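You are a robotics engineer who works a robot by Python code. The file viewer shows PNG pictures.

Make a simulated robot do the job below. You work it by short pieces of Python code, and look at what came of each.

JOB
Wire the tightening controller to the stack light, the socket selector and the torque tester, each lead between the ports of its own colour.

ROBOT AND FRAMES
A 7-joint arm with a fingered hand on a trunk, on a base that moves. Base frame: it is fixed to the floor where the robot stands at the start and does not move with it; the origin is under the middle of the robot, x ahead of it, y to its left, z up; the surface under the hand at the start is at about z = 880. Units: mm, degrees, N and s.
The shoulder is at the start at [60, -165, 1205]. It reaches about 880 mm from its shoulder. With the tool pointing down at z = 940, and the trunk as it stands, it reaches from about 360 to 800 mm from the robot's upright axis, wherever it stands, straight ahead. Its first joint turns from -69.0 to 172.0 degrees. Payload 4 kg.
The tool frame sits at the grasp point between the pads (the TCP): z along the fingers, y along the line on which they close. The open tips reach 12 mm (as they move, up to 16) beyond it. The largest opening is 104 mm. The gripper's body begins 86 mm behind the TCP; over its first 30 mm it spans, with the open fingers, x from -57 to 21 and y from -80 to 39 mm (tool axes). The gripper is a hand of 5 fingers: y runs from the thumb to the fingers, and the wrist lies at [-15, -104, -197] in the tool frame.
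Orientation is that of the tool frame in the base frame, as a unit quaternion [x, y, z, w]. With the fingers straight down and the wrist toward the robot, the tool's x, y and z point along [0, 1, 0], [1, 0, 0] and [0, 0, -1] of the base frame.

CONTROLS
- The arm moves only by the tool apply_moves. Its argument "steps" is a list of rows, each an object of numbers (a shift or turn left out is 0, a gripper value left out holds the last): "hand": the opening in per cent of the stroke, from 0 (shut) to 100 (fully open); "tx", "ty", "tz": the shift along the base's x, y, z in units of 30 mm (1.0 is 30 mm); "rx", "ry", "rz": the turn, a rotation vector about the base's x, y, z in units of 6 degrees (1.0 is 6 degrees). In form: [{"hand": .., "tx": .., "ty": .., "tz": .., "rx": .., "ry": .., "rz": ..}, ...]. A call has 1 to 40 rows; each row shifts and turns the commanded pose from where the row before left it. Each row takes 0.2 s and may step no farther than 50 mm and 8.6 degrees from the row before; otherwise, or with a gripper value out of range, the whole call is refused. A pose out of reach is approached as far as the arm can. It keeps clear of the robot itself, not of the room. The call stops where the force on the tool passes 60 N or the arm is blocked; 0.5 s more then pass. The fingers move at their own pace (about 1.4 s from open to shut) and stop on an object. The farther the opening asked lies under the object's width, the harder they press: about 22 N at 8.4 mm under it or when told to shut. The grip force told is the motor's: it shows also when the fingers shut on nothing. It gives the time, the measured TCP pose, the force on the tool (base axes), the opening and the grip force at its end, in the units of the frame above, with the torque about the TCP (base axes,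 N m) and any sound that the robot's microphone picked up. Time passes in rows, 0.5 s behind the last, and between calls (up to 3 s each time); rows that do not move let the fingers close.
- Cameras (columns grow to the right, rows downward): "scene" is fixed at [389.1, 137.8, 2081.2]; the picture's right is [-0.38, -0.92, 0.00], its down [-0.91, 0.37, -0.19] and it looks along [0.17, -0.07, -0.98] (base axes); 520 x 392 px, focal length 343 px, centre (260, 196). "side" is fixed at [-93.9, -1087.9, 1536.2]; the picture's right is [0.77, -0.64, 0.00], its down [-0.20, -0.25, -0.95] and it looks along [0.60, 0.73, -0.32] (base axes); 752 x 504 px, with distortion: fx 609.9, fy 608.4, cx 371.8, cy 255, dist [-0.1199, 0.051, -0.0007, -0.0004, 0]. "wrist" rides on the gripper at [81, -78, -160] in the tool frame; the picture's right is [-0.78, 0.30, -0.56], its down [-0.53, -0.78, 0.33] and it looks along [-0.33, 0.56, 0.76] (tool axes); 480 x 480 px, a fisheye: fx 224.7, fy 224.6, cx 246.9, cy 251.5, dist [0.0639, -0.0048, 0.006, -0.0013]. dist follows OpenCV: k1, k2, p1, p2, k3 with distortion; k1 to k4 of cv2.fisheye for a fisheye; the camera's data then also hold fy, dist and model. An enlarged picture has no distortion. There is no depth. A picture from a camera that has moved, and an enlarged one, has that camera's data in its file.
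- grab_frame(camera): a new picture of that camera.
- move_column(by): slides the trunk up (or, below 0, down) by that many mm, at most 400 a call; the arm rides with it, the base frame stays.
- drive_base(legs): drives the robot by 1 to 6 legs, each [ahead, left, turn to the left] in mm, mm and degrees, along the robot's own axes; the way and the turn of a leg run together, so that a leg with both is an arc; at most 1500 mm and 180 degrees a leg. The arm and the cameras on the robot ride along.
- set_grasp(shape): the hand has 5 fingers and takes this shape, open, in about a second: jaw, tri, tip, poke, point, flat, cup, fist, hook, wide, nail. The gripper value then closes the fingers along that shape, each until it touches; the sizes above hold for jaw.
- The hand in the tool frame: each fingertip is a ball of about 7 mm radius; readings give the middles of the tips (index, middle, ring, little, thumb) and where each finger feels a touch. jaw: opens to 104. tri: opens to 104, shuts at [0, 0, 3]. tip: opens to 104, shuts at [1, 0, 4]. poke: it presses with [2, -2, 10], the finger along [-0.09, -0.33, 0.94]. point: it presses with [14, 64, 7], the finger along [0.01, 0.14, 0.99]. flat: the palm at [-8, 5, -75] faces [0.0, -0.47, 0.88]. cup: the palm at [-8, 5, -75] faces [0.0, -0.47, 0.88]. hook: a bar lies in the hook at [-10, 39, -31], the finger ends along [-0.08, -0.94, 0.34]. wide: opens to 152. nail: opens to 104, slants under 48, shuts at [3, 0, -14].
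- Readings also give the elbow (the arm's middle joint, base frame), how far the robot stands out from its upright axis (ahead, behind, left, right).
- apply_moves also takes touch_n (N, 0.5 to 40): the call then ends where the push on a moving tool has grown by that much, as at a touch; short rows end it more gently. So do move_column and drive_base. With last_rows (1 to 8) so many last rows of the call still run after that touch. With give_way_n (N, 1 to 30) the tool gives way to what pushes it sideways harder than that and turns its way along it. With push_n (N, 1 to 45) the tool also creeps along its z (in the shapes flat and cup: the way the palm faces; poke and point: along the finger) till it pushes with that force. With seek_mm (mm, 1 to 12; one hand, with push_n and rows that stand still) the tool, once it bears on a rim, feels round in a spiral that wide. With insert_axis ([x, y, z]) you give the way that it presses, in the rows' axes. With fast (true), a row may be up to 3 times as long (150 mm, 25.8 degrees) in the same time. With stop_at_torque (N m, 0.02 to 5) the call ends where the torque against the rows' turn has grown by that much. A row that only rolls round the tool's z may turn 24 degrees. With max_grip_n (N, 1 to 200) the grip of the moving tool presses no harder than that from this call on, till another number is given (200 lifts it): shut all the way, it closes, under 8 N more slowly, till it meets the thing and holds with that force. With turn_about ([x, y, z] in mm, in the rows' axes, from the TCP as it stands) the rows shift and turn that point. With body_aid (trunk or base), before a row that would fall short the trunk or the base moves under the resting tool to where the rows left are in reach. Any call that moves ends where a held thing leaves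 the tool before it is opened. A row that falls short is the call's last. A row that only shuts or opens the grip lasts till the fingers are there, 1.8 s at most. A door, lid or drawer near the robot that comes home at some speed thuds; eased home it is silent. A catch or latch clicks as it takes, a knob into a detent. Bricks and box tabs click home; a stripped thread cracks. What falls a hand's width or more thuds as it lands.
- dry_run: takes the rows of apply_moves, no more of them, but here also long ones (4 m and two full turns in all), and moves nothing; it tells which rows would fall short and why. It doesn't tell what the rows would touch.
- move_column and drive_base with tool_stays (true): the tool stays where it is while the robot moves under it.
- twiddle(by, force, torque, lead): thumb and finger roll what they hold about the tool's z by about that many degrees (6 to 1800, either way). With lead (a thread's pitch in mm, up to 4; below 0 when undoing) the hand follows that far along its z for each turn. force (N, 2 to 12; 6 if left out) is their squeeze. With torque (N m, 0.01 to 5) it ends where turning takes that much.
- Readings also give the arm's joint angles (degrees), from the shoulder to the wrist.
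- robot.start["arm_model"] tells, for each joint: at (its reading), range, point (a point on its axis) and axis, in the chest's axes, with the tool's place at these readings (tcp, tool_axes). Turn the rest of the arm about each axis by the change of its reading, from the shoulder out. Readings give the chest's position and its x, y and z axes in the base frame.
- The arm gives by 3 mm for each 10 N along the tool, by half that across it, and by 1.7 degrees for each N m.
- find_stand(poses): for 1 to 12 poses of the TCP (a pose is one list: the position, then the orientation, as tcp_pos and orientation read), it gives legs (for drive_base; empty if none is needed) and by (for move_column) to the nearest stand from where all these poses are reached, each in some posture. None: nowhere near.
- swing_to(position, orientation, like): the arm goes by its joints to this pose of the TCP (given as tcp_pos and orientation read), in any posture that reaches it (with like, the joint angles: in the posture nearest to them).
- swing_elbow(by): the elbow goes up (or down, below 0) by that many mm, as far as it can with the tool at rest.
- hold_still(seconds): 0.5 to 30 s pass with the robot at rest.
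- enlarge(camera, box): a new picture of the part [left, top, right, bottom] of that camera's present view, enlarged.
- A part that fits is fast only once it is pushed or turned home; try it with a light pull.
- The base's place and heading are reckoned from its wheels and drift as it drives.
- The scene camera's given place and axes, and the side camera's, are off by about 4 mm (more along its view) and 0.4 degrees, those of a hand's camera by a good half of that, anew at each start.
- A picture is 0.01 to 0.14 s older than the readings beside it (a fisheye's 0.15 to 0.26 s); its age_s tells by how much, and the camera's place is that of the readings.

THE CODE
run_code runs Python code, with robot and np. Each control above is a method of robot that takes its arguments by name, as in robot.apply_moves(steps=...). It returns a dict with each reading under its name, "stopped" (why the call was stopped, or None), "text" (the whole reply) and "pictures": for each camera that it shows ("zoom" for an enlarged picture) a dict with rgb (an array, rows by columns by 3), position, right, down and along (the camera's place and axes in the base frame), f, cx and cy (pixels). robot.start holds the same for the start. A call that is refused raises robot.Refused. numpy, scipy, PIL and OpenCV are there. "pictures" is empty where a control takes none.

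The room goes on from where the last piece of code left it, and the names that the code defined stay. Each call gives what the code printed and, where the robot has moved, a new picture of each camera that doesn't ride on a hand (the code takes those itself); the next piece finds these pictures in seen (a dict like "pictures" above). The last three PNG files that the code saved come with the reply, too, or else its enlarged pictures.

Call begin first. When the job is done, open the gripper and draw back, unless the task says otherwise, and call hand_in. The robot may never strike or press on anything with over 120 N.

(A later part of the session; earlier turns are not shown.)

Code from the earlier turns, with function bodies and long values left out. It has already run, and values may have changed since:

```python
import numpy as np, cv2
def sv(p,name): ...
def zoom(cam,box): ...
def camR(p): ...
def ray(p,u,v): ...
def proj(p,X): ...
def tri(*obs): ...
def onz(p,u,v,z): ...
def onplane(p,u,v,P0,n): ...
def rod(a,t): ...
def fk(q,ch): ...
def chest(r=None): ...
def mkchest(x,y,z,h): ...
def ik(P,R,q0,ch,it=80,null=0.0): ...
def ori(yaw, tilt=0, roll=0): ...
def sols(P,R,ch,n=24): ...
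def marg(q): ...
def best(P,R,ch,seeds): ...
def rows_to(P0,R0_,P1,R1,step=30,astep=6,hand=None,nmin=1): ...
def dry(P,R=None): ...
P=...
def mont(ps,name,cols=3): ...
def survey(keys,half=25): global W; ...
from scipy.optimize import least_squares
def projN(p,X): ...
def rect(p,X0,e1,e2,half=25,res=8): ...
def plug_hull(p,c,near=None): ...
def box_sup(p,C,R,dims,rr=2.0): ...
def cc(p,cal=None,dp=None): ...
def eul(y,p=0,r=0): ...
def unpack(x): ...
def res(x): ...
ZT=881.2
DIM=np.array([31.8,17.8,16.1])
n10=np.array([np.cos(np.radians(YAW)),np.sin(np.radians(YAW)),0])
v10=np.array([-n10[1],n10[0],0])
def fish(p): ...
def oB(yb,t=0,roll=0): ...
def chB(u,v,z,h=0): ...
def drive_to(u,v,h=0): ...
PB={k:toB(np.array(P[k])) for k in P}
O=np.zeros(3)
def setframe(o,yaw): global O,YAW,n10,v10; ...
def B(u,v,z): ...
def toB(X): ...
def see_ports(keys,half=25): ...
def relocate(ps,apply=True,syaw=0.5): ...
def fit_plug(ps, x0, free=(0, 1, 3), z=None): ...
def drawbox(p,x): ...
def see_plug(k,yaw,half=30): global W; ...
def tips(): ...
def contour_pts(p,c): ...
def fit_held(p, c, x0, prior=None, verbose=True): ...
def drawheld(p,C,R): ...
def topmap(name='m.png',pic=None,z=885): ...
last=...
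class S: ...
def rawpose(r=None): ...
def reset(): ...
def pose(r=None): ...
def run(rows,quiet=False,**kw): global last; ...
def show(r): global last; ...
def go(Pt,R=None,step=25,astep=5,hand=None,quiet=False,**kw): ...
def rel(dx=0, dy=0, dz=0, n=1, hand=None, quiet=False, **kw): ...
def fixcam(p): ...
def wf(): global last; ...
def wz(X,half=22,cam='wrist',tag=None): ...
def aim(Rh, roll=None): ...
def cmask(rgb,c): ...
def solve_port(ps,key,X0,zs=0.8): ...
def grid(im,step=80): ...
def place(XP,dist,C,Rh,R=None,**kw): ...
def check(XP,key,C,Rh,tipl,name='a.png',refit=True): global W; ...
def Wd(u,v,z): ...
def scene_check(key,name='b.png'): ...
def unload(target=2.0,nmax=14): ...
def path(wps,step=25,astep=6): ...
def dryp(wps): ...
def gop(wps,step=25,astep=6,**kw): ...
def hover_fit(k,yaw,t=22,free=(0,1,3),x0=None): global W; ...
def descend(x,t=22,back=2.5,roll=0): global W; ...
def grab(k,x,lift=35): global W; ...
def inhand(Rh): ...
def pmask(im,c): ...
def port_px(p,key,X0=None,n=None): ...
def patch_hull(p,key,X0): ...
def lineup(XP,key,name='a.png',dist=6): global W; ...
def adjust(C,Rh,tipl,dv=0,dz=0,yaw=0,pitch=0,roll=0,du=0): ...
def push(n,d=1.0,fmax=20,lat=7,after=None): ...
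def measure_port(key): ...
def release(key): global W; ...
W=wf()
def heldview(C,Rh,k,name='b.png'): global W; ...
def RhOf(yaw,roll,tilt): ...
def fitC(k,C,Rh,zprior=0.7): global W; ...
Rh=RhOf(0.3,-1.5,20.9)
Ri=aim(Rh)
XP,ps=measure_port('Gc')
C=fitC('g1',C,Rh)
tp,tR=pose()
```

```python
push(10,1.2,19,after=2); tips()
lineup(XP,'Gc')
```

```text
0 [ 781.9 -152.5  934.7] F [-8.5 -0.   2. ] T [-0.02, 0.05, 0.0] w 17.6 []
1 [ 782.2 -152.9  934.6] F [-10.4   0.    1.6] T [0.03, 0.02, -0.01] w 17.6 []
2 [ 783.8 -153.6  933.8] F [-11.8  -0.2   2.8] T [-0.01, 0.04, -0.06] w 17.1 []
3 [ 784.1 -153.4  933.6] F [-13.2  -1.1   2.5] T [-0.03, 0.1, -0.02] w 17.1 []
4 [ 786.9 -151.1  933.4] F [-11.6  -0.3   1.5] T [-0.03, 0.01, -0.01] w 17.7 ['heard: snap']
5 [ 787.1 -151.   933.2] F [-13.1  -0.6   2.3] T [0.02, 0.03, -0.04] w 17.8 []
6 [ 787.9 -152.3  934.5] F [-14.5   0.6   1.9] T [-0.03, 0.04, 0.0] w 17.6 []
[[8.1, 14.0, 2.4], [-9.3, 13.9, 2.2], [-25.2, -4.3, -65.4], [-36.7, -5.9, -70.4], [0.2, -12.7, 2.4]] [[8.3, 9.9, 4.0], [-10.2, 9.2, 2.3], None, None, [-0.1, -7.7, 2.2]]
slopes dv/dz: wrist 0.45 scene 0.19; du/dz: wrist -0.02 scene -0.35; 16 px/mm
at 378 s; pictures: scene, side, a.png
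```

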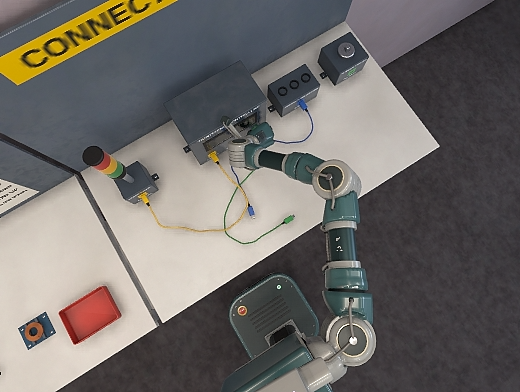

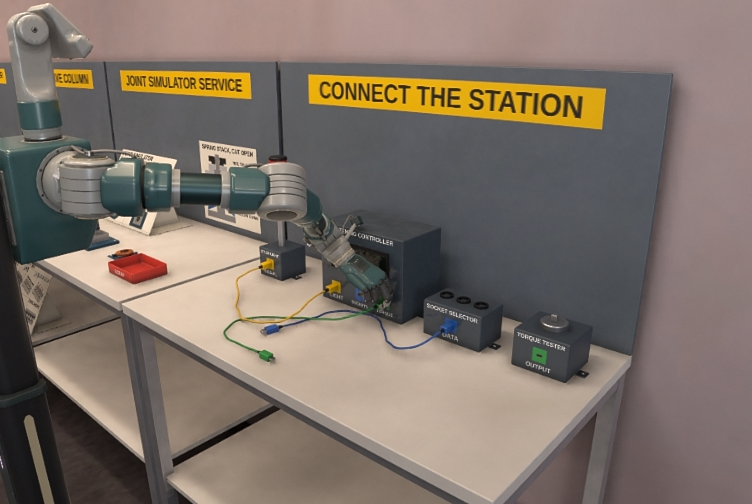

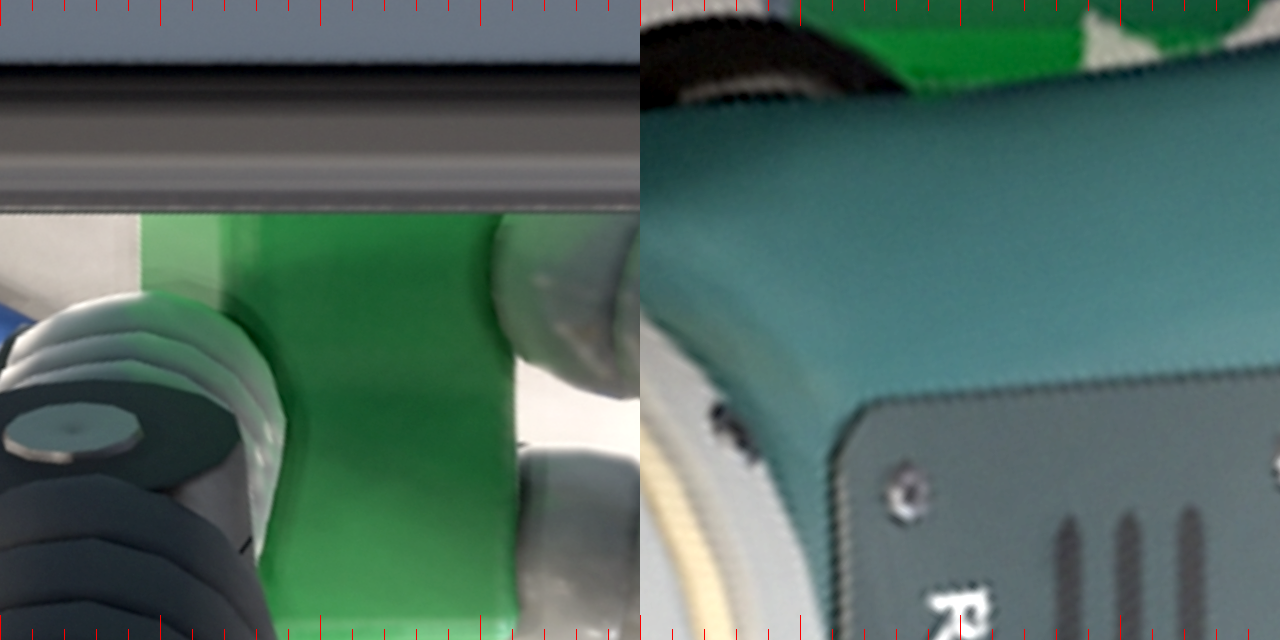

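```python
release('Gc')
r=go(B(600,-380,1080),oB(0,15))
topmap()
sv(wz(Wd(600,20,890),45,'side'),'b.png')
```

```text
[ 787.7 -152.1  934.2] [-12.6  -0.6   2.3] None
[ 786.  -151.7  934. ] [-7.8 -0.   1. ] None
[ 786.4 -151.7  933.2] [-2.7  0.2 -0.4] None
[ 786.4 -151.8  933.4] [-1.6  0.6 -0.7] None
[ 786.  -151.9  933. ] [1.6 0.8 0.6] None
[ 785.4 -151.5  934.3] [4.3 0.4 0.1] None
0 [ 785.9 -151.8  934.4] F [1.8 1.2 0.1] T [0.02, -0.04, 0.01] w 16.1 []
t 384.8 B [ 785.7 -150.9  934.1] yaw/roll/tilt [ 1.9 -1.3 21. ] Fb [-0.3  0.1 -0.2] w 38.7 g 0.0 J [  85   36 -119   72 -128   73  -30]  
t 386.4 B [ 771.  -152.2  957.6] yaw/roll/tilt [ 1.9 -1.3 21. ] Fb [-0.7  0.7 -0.3] w 38.5 g 0.2 J [  88   39 -119   79 -129   76  -29]  
t 388.8 B [ 705.1 -152.3 1009.1] yaw/roll/tilt [ 1.8 -1.4 20.9] Fb [0.5 0.3 0.6] w 38.5 g 0.0 J [  94   49 -119   99 -131   85  -25]  
t 391.9 B [ 602.3 -381.3 1081.5] yaw/roll/tilt [ 0.2 -0.  15.1] Fb [-0.2  0.2  0.3] w 38.5 g 0.1 J [ 106   85 -115  101 -131   80  -62]
at 392 s; pictures: scene, side, a.png, m.png, b.png
```

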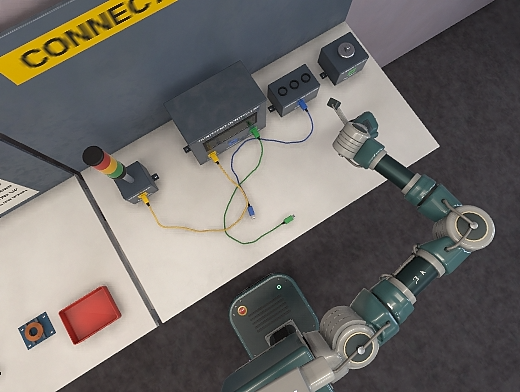

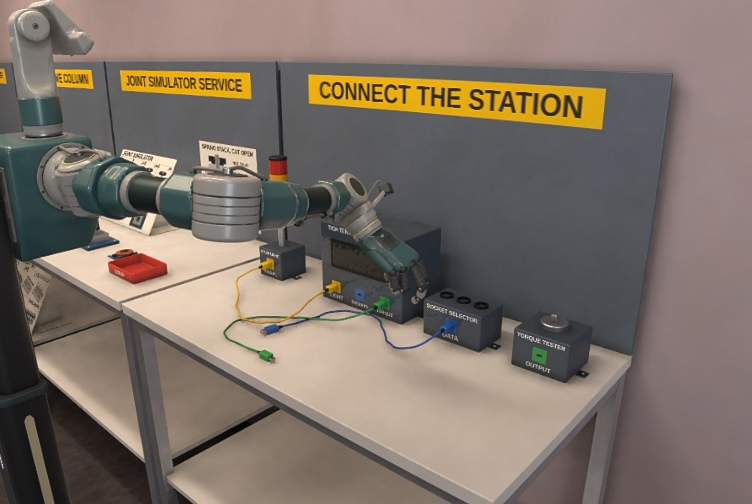

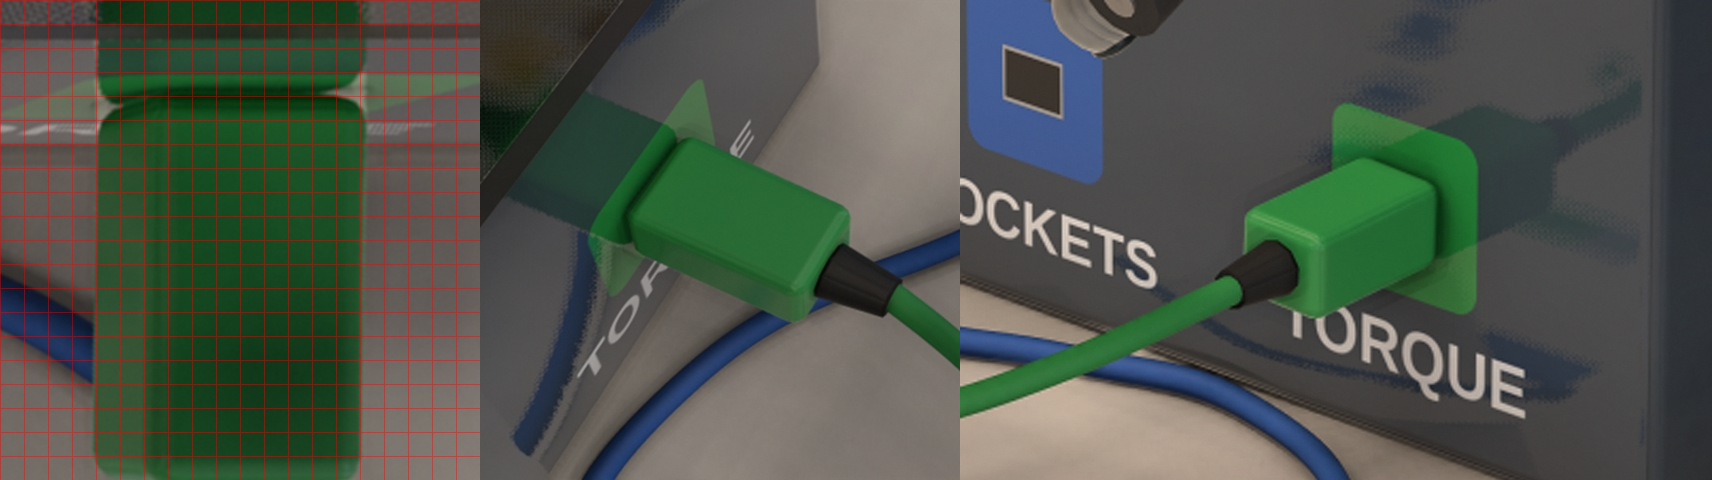

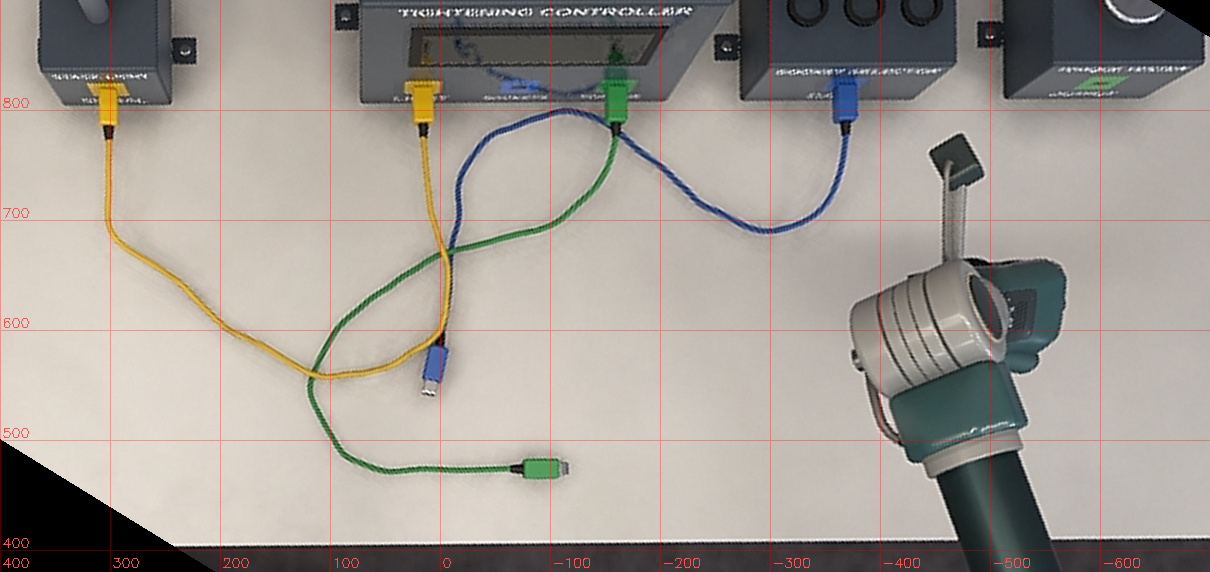

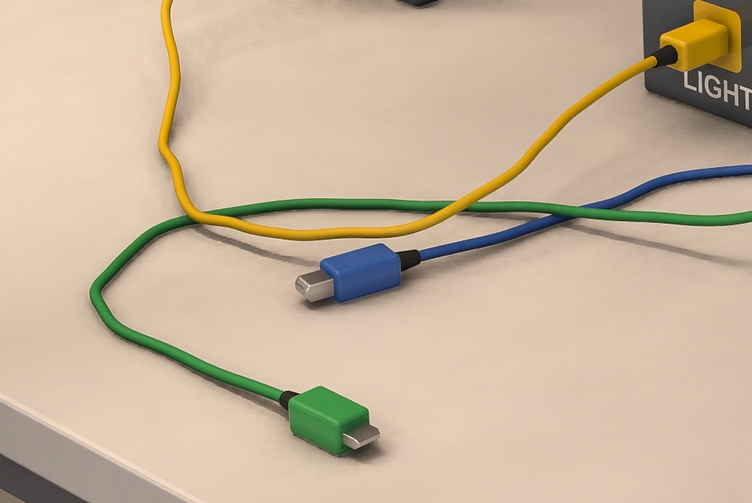

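```python
PB['g2']=np.array([475,-92,889.2]); P['g2']=B(*PB['g2'])
wps=[(B(520,-200,1020),oB(-50,18)),(B(480,-85,960),oB(-92,20))]
dryp(wps+[(B(475,-92,895),oB(-92,20))])
gop(wps)
p,x=hover_fit('g2',-92,t=20); sv(np.hstack([W['rgb'],drawbox(p,x)]),'b.png')
G=descend(x,t=20,back=3)
C,Rh=grab('g2',x)
heldview(C,RhOf(-1,0,20),'g2','c.png')
```

```text
every row is in reach
t 394.6 B [ 520.8 -196.7 1017. ] yaw/roll/tilt [-49.9  -0.2  17.8] Fb [-0.5 -0.5 -0.9] w 38.5 g 0.0 J [  91   63 -111  113 -105  111   18]  
t 397.2 B [479.1 -85.  961.8] yaw/roll/tilt [-92.1  -0.1  20.1] Fb [ 0.9  0.1 -1.3] w 38.5 g 0.1 J [  81   48 -109  102  -80  101   64]  
t 398.1 B [483.1 -74.1 931.8] yaw/roll/tilt [-92.   -0.2  20.1] Fb [0.3 0.1 0.3] w 37.5 g 0.0 J [  78   45 -109   99  -81  100   64]  
g2 flat [473.27 -89.55 889.25] [-90.28   0.     0.  ] 0.59
g2 free [473.23 -89.55 889.19] [-90.13   0.51   0.72] 0.56
t 399.3 B [472.6 -85.5 919.1] yaw/roll/tilt [-90.8  -0.3  20. ] Fb [ 0.4 -0.6  0.3] w 35.4 g 0.1 J [  76   47 -110  100  -83   98   62]  
t 400.4 B [474.2 -85.5 901.5] yaw/roll/tilt [-90.3   0.1  20.3] Fb [-0.  -0.1 -0.5] w 35.4 g 0.0 J [  75   46 -110   98  -85   97   62]  
t 402.7 B [472.4 -87.  896.4] yaw/roll/tilt [-90.3   0.1  20.2] Fb [0.3 0.2 1.1] w 35.4 g 0.1 J [  74   46 -110   98  -85   96   61] STOP stopped in row 9: the force on the tool changed by as much as was asked; the commanded pos 
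G [473.29 -85.36 895.17]
[[7.7, 24.2, 4.3], [-9.5, 25.2, 3.7], [-24.7, -6.9, -55.5], [-35.7, -7.9, -61.9], [-0.2, -26.5, 2.3]] None
before [0.57 1.54 7.77] 1.19
t 405.6 B [473.2 -85.6 894.5] yaw/roll/tilt [-90.3   0.1  20.3] Fb [0.6 0.9 0.9] w 15.9 g 22.0 J [  74   45 -110   98  -85   96   61]  
[[8.7, 14.3, 3.9], [-9.8, 13.8, 2.9], [-25.0, -5.1, -65.1], [-37.1, -5.5, -69.7], [1.7, -13.2, 1.6]] [[8.4, 9.3, 2.9], [-10.2, 9.6, 3.7], None, None, [-0.3, -8.6, 1.9]]
held [1.4  2.   7.18] rot [-0.11  2.54 -0.77] rms 1.46
t 407.5 B [473.6 -85.4 930.8] yaw/roll/tilt [-90.2   0.1  20.2] Fb [-0.2  0.3  0.1] w 15.7 g 22.3 J [  77   48 -109  102  -83  100   63]  
[[8.7, 14.3, 3.9], [-9.8, 13.8, 2.9], [-25.8, -5.0, -65.8], [-37.1, -5.5, -69.7], [0.5, -13.3, 1.1]] [[7.8, 10.0, 3.0], [-9.7, 10.7, 3.4], None, None, [0.2, -7.9, 2.0]]
held [0.66 2.68 8.41] rot [ 0.93 -0.35 -0.44] rms 1.46
hand yaw/roll/tilt for a level plug [-1.3 -0.4 17.3]
wrist slopes 0.42 -0.01
side dir in plug [-0.7   0.55 -0.45]
at 409 s; pictures: scene, side, b.png, a.png, c.png
```

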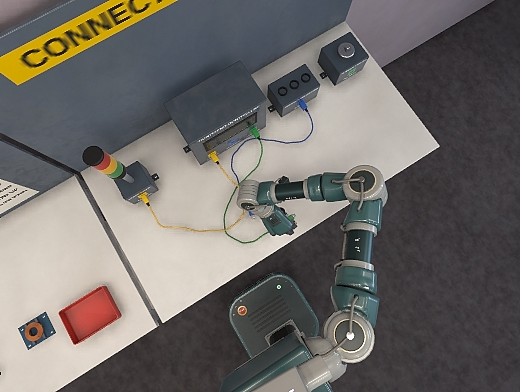

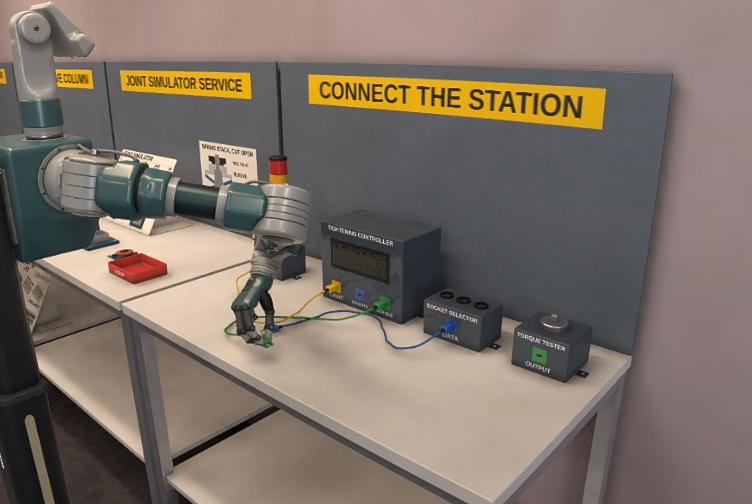

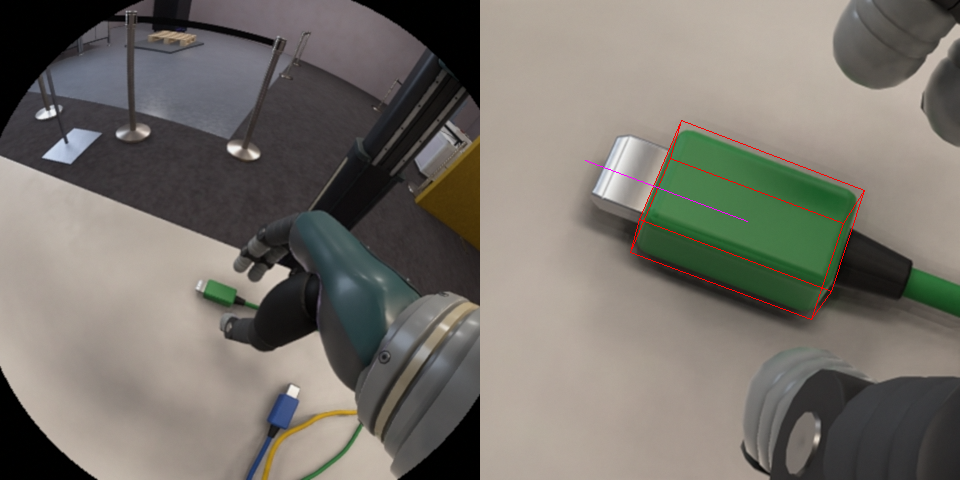

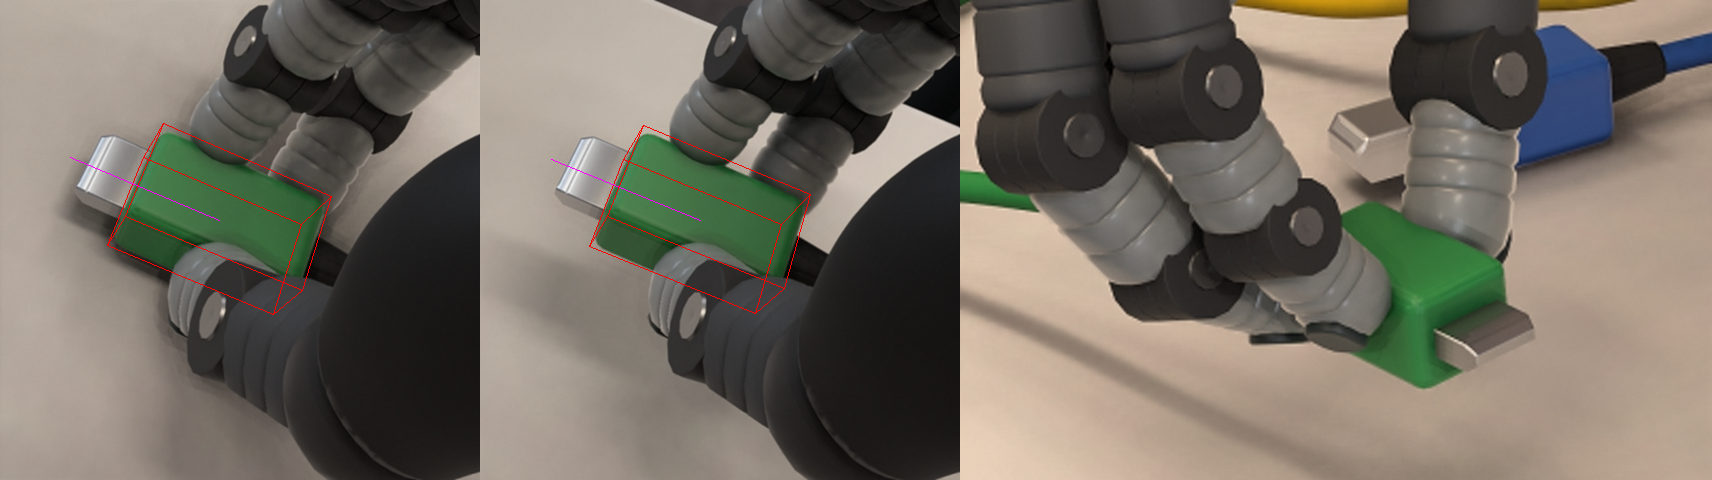

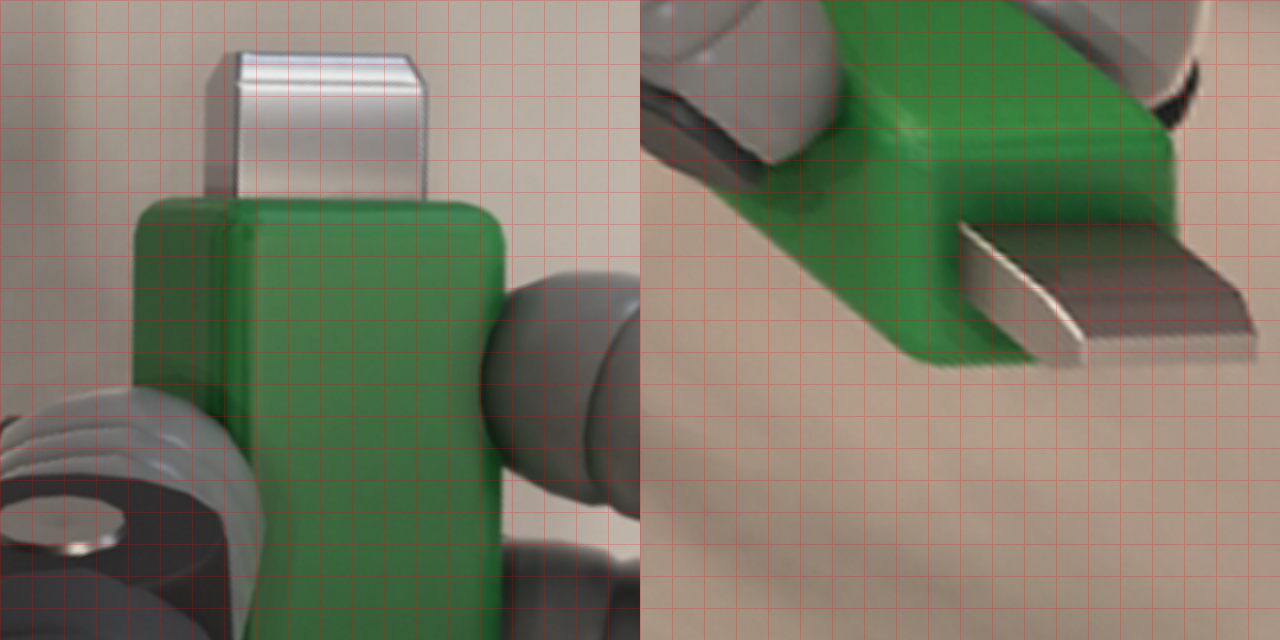

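```python
Rh=RhOf(0,-2,20.3); C=fitC('g2',np.array([0.6,2.3,7.4]),Rh)
go(B(485,-80,1000),oB(-90,15),step=15)
r=robot.move_column(by=70); show(r); reset()
go(B(500,-200,1075),oB(-90,15),step=12); tips()
sv(wz(Wd(580,-30,930),70,'side'),'b.png')
```

```text
C [0.5  1.94 7.59]
t 410.5 B [486.2 -79.3 998.3] yaw/roll/tilt [-90.3  -0.1  15. ] Fb [ 0.1 -0.4 -0.4] w 15.4 g 21.9 J [  83   51 -104  106  -76  105   61]  
t 412.1 B [ 486.2  -80.3 1067.9] yaw/roll/tilt [-90.3  -0.1  15.2] Fb [-0.3 -1.  -1. ] w 15.4 g 22.0 J [  84   51 -105  106  -76  105   61]  
t 414.7 B [ 497.7 -199.9 1075.9] yaw/roll/tilt [-89.9  -0.1  15. ] Fb [-0.7 -0.5 -0.5] w 16.0 g 21.7 J [  86   63 -105   99  -84  110   42]  
[[8.4, 14.1, 3.1], [-9.3, 14.0, 3.1], [-25.8, -5.0, -65.8], [-37.6, -5.8, -70.8], [-1.3, -12.4, 2.3]] [[7.4, 9.8, 3.3], [-8.5, 10.0, 2.6], None, None, [-0.8, -8.1, 1.4]]
at 415 s; pictures: scene, side, b.png
```

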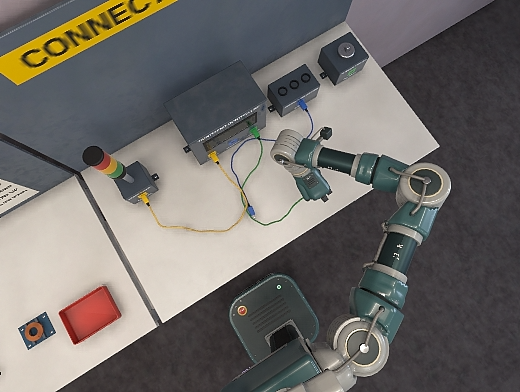

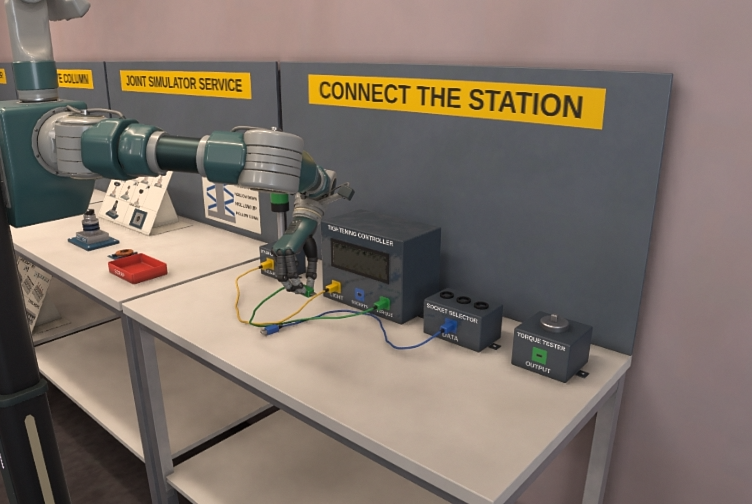

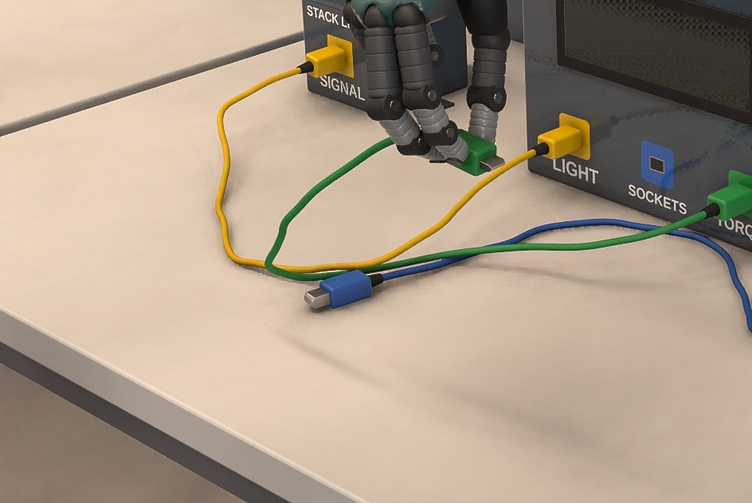

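```python
r=robot.drive_base(legs=[[0,-150,0]],touch_n=4); show(r); reset()
sv(wz(Wd(600,-100,930),80,'side'),'a.png')
if not r['stopped']:
    go(B(560,-360,1060),oB(-60,18),step=12)
    r=robot.drive_base(legs=[[0,-170,0]],touch_n=4); show(r); reset()
topmap(); print(last['robot x, y, heading'])
```

```text
t 418.2 B [ 500.  -346.7 1074.4] yaw/roll/tilt [-89.6  -0.1  14.8] Fb [ 0.1  0.3 -1.1] w 16.0 g 22.0 J [  86   63 -105   99  -84  110   42]  
t 419.8 B [ 559.1 -358.9 1060.2] yaw/roll/tilt [-59.9  -0.1  18.4] Fb [ 0.4 -0.1 -0.4] w 16.0 g 22.3 J [  89   57 -112   98 -101  107   19]  
t 423.7 B [ 559.6 -531.7 1061. ] yaw/roll/tilt [-60.1   0.   18.3] Fb [-0.6 -0.   1. ] w 15.0 g 21.7 J [  89   57 -112   98 -101  107   19]  
[138.6, -128.1, 9.2]
at 424 s; pictures: scene, side, a.png, m.png
```

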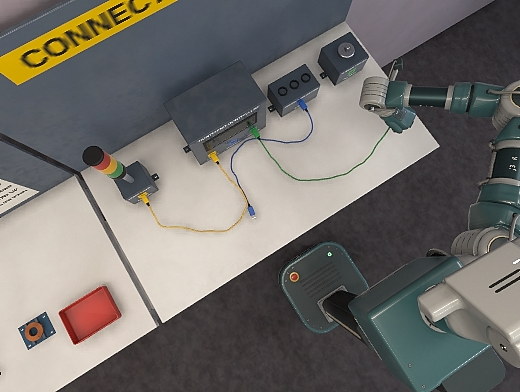

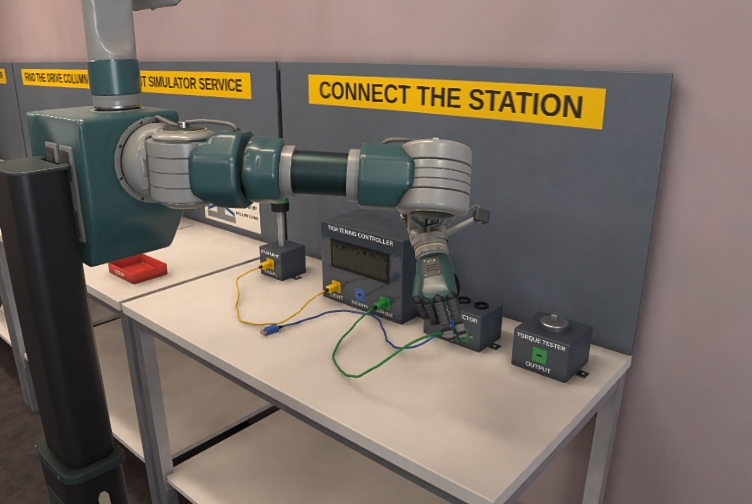

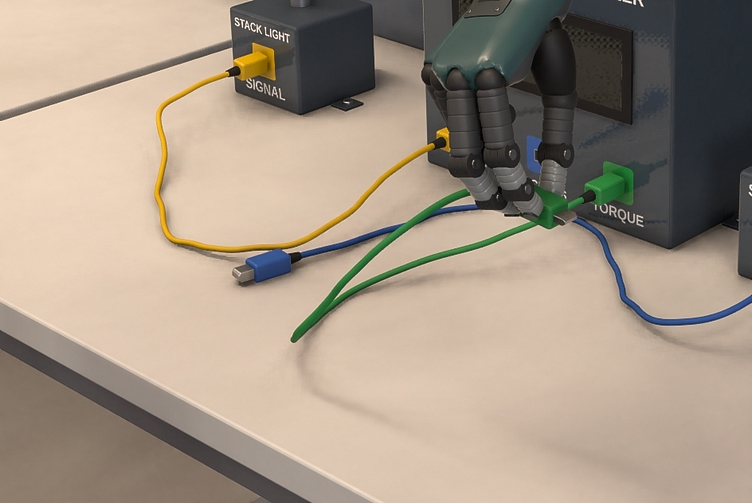

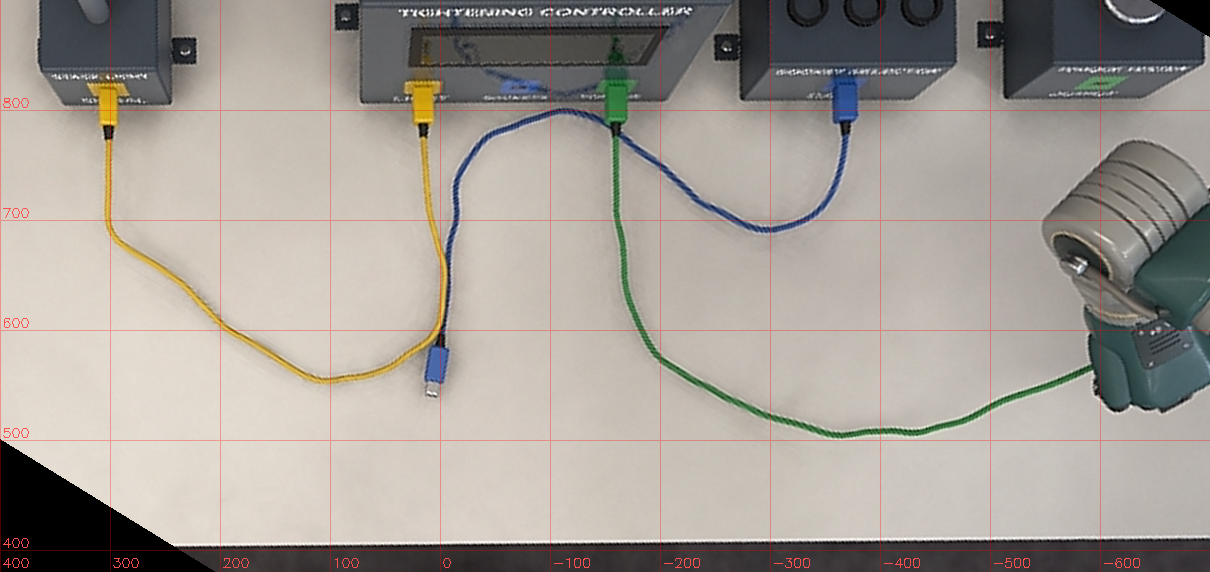

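```python
r=robot.move_column(by=-70); show(r); reset()
go(B(620,-560,975),oB(-42,20),step=15,astep=4)
heldview(C,Rh,'g2','c.png')
Ri=aim(Rh)
dryp([(B(680,-578,971),Ri),(B(790,-578,933),Ri)])
go(B(680,-578,971),Ri,step=15,astep=4)
XP,ps=measure_port('Gt')
C=fitC('g2',C,Rh)
i1,_=rect(cc(wz(XP-[0,0,36],70)),XP*[1,1,0]+[0,0,ZT+1.5],-v10,-n10,60,4); sv(np.hstack([W['rgb'],grid(i1,40)]),'a.png')
```

```text
t 425.1 B [ 558.9 -531.1  993. ] yaw/roll/tilt [-60.2  -0.   18.5] Fb [-0.3 -0.2 -0.8] w 15.0 g 22.0 J [  90   57 -113   98 -101  107   19]  
t 426.6 B [ 622.4 -560.   973.4] yaw/roll/tilt [-42.1   0.   19.8] Fb [-0.8  0.4 -0.7] w 15.0 g 22.2 J [  89   54 -116   92 -114   98    0]  
wrist slopes 0.46 -0.02
side dir in plug [ 0.29  0.81 -0.51]
every row is in reach
t 429.7 B [ 680.1 -576.1  970.2] yaw/roll/tilt [ 0.1 -1.8 20.3] Fb [-0.5 -0.4  0. ] w 14.9 g 22.2 J [  91   61 -122   96 -137   75  -30]  
Gt bench [ 808.22 -579.49  926.19] yaw 0.2 size 32.21 cost 4.4 [array([32., 32.]), array([32., 32.]), array([32.1, 32.1]), array([32.1, 32.2])]
Gt bench [ 808.06 -579.35  926.62] yaw 0.21 size 32.09 cost 4.5 [array([31.9, 32. ]), array([31.9, 32.1]), array([32. , 32.1]), array([32., 32.])]
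C [0.9  1.55 8.37]
at 437 s; pictures: scene, side, c.png, a.png
```

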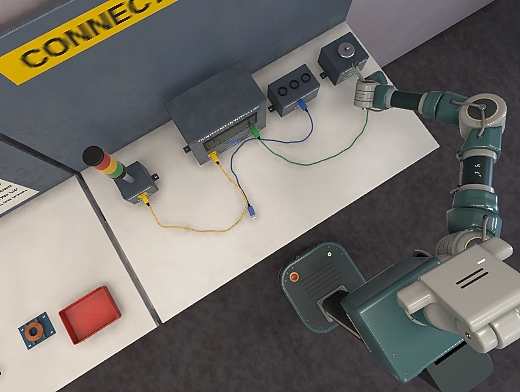

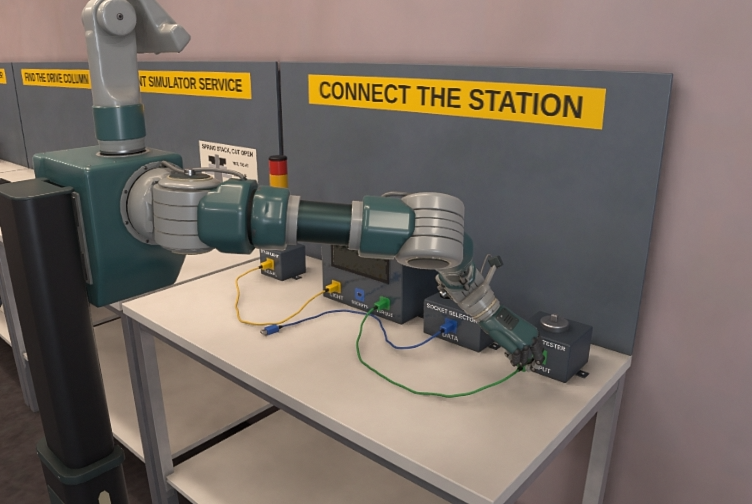

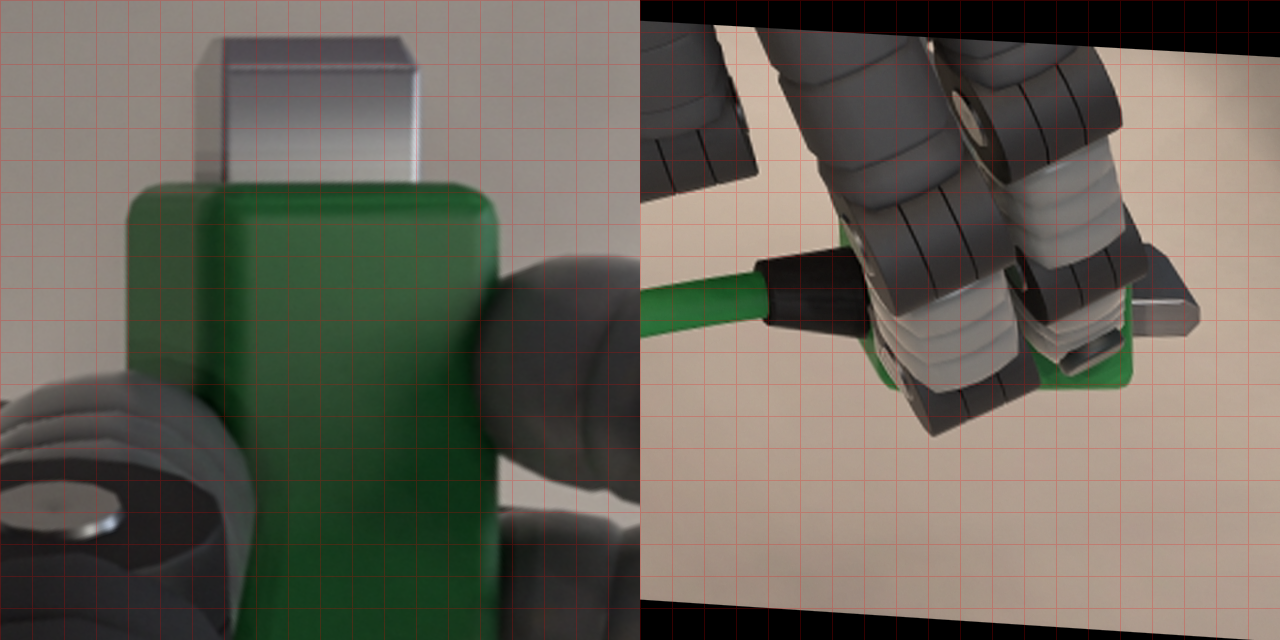

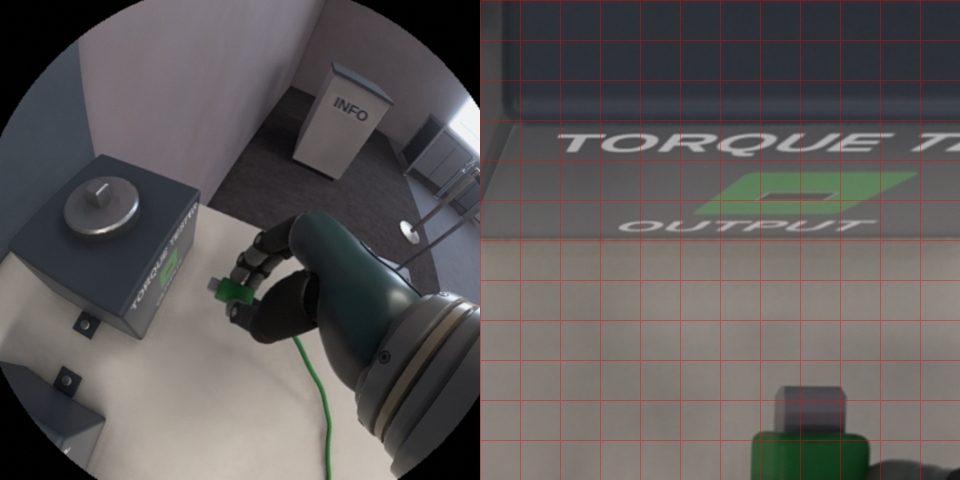

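```python
C=np.array([1.0,1.4,8.0])
place(XP,15.9+9+16,C,Rh,Ri,step=8,touch_n=3)
place(XP,15.9+9+7,C,Rh,Ri,step=3,touch_n=3)
lineup(XP,'Gt')
```

```text
t 438.7 B [ 763.7 -577.5  932.2] yaw/roll/tilt [ 0.1 -1.8 20.3] Fb [-0.5  0.6 -0.4] w 14.1 g 22.5 J [  84   46 -118   71 -131   67  -36]  
t 439.8 B [ 771.6 -577.3  933.1] yaw/roll/tilt [-0.1 -1.9 20.3] Fb [ 0.4  0.2 -0.2] w 14.1 g 21.5 J [  83   45 -118   68 -130   66  -38]  
slopes dv/dz: wrist 0.46 scene 0.56; du/dz: wrist -0.09 scene -0.34; 16 px/mm
at 441 s; pictures: scene, side, a.png
```

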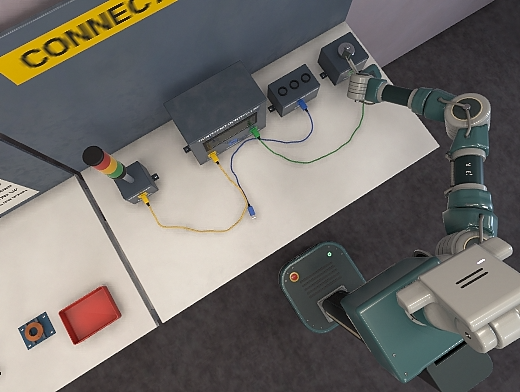

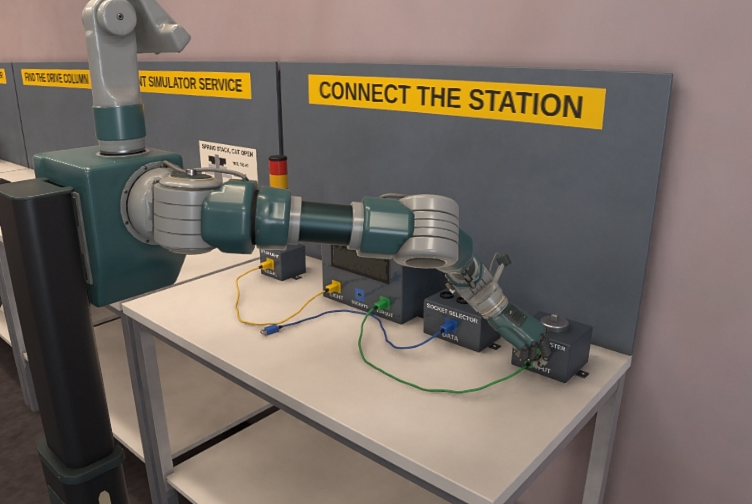

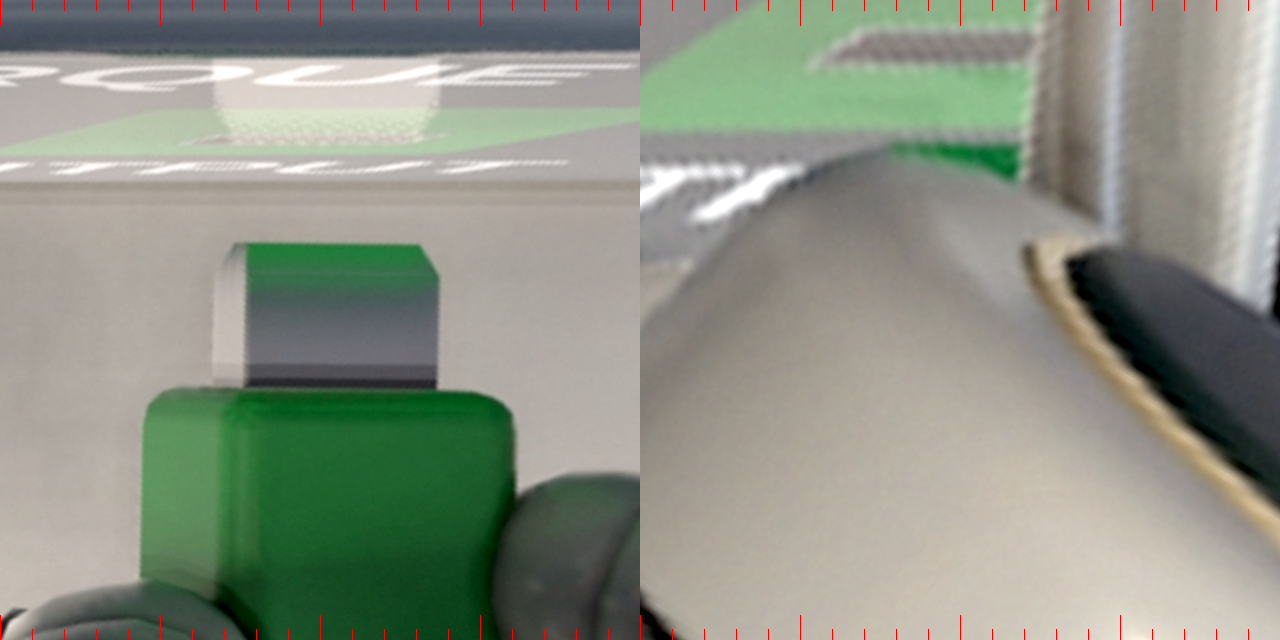

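```python
rel(3,0.4,-0.6,n=2,quiet=True)
lineup(XP,'Gt','b.png')
push(8,1.5,7); tips()
lineup(XP,'Gt')
```

```text
slopes dv/dz: wrist 0.46 scene 0.56; du/dz: wrist -0.08 scene -0.34; 16 px/mm
0 [ 777.4 -578.2  932.1] F [-0.1  0.2 -0.1] T [0.01, 0.03, 0.0] w 14.2 []
1 [ 778.5 -577.2  933.9] F [ 0.5  0.  -0.4] T [0.0, -0.02, 0.0] w 15.2 []
2 [ 778.7 -577.   933.9] F [ 0.   0.2 -0.8] T [0.0, 0.05, 0.01] w 15.2 []
3 [ 779.7 -577.3  934.7] F [-1.   0.3 -1.7] T [-0.03, 0.05, 0.02] w 15.2 []
4 [ 782.1 -578.5  933.6] F [-2.3  0.3 -1.5] T [0.01, 0.01, 0.01] w 15.3 []
5 [ 780.1 -577.5  933.7] F [-4.2  0.7 -2. ] T [-0.01, 0.07, -0.03] w 15.3 []
6 [ 780.5 -577.5  933.3] F [-5.4  0.4 -0.6] T [0.0, 0.0, -0.02] w 15.3 []
7 [ 783.4 -578.2  933. ] F [-7.8  0.4 -0.4] T [0.02, 0.04, 0.0] w 15.4 []
[[7.1, 13.2, 2.9], [-7.6, 12.8, 3.4], [-25.8, -5.0, -65.8], [-37.6, -5.8, -70.8], [0.2, -14.2, 2.0]] [[8.6, 9.1, 2.4], [-7.9, 8.8, 3.0], None, None, [0.0, -9.1, 2.2]]
slopes dv/dz: wrist 0.46 scene 0.56; du/dz: wrist -0.03 scene -0.34; 16 px/mm
at 449 s; pictures: scene, side, b.png, a.png
```

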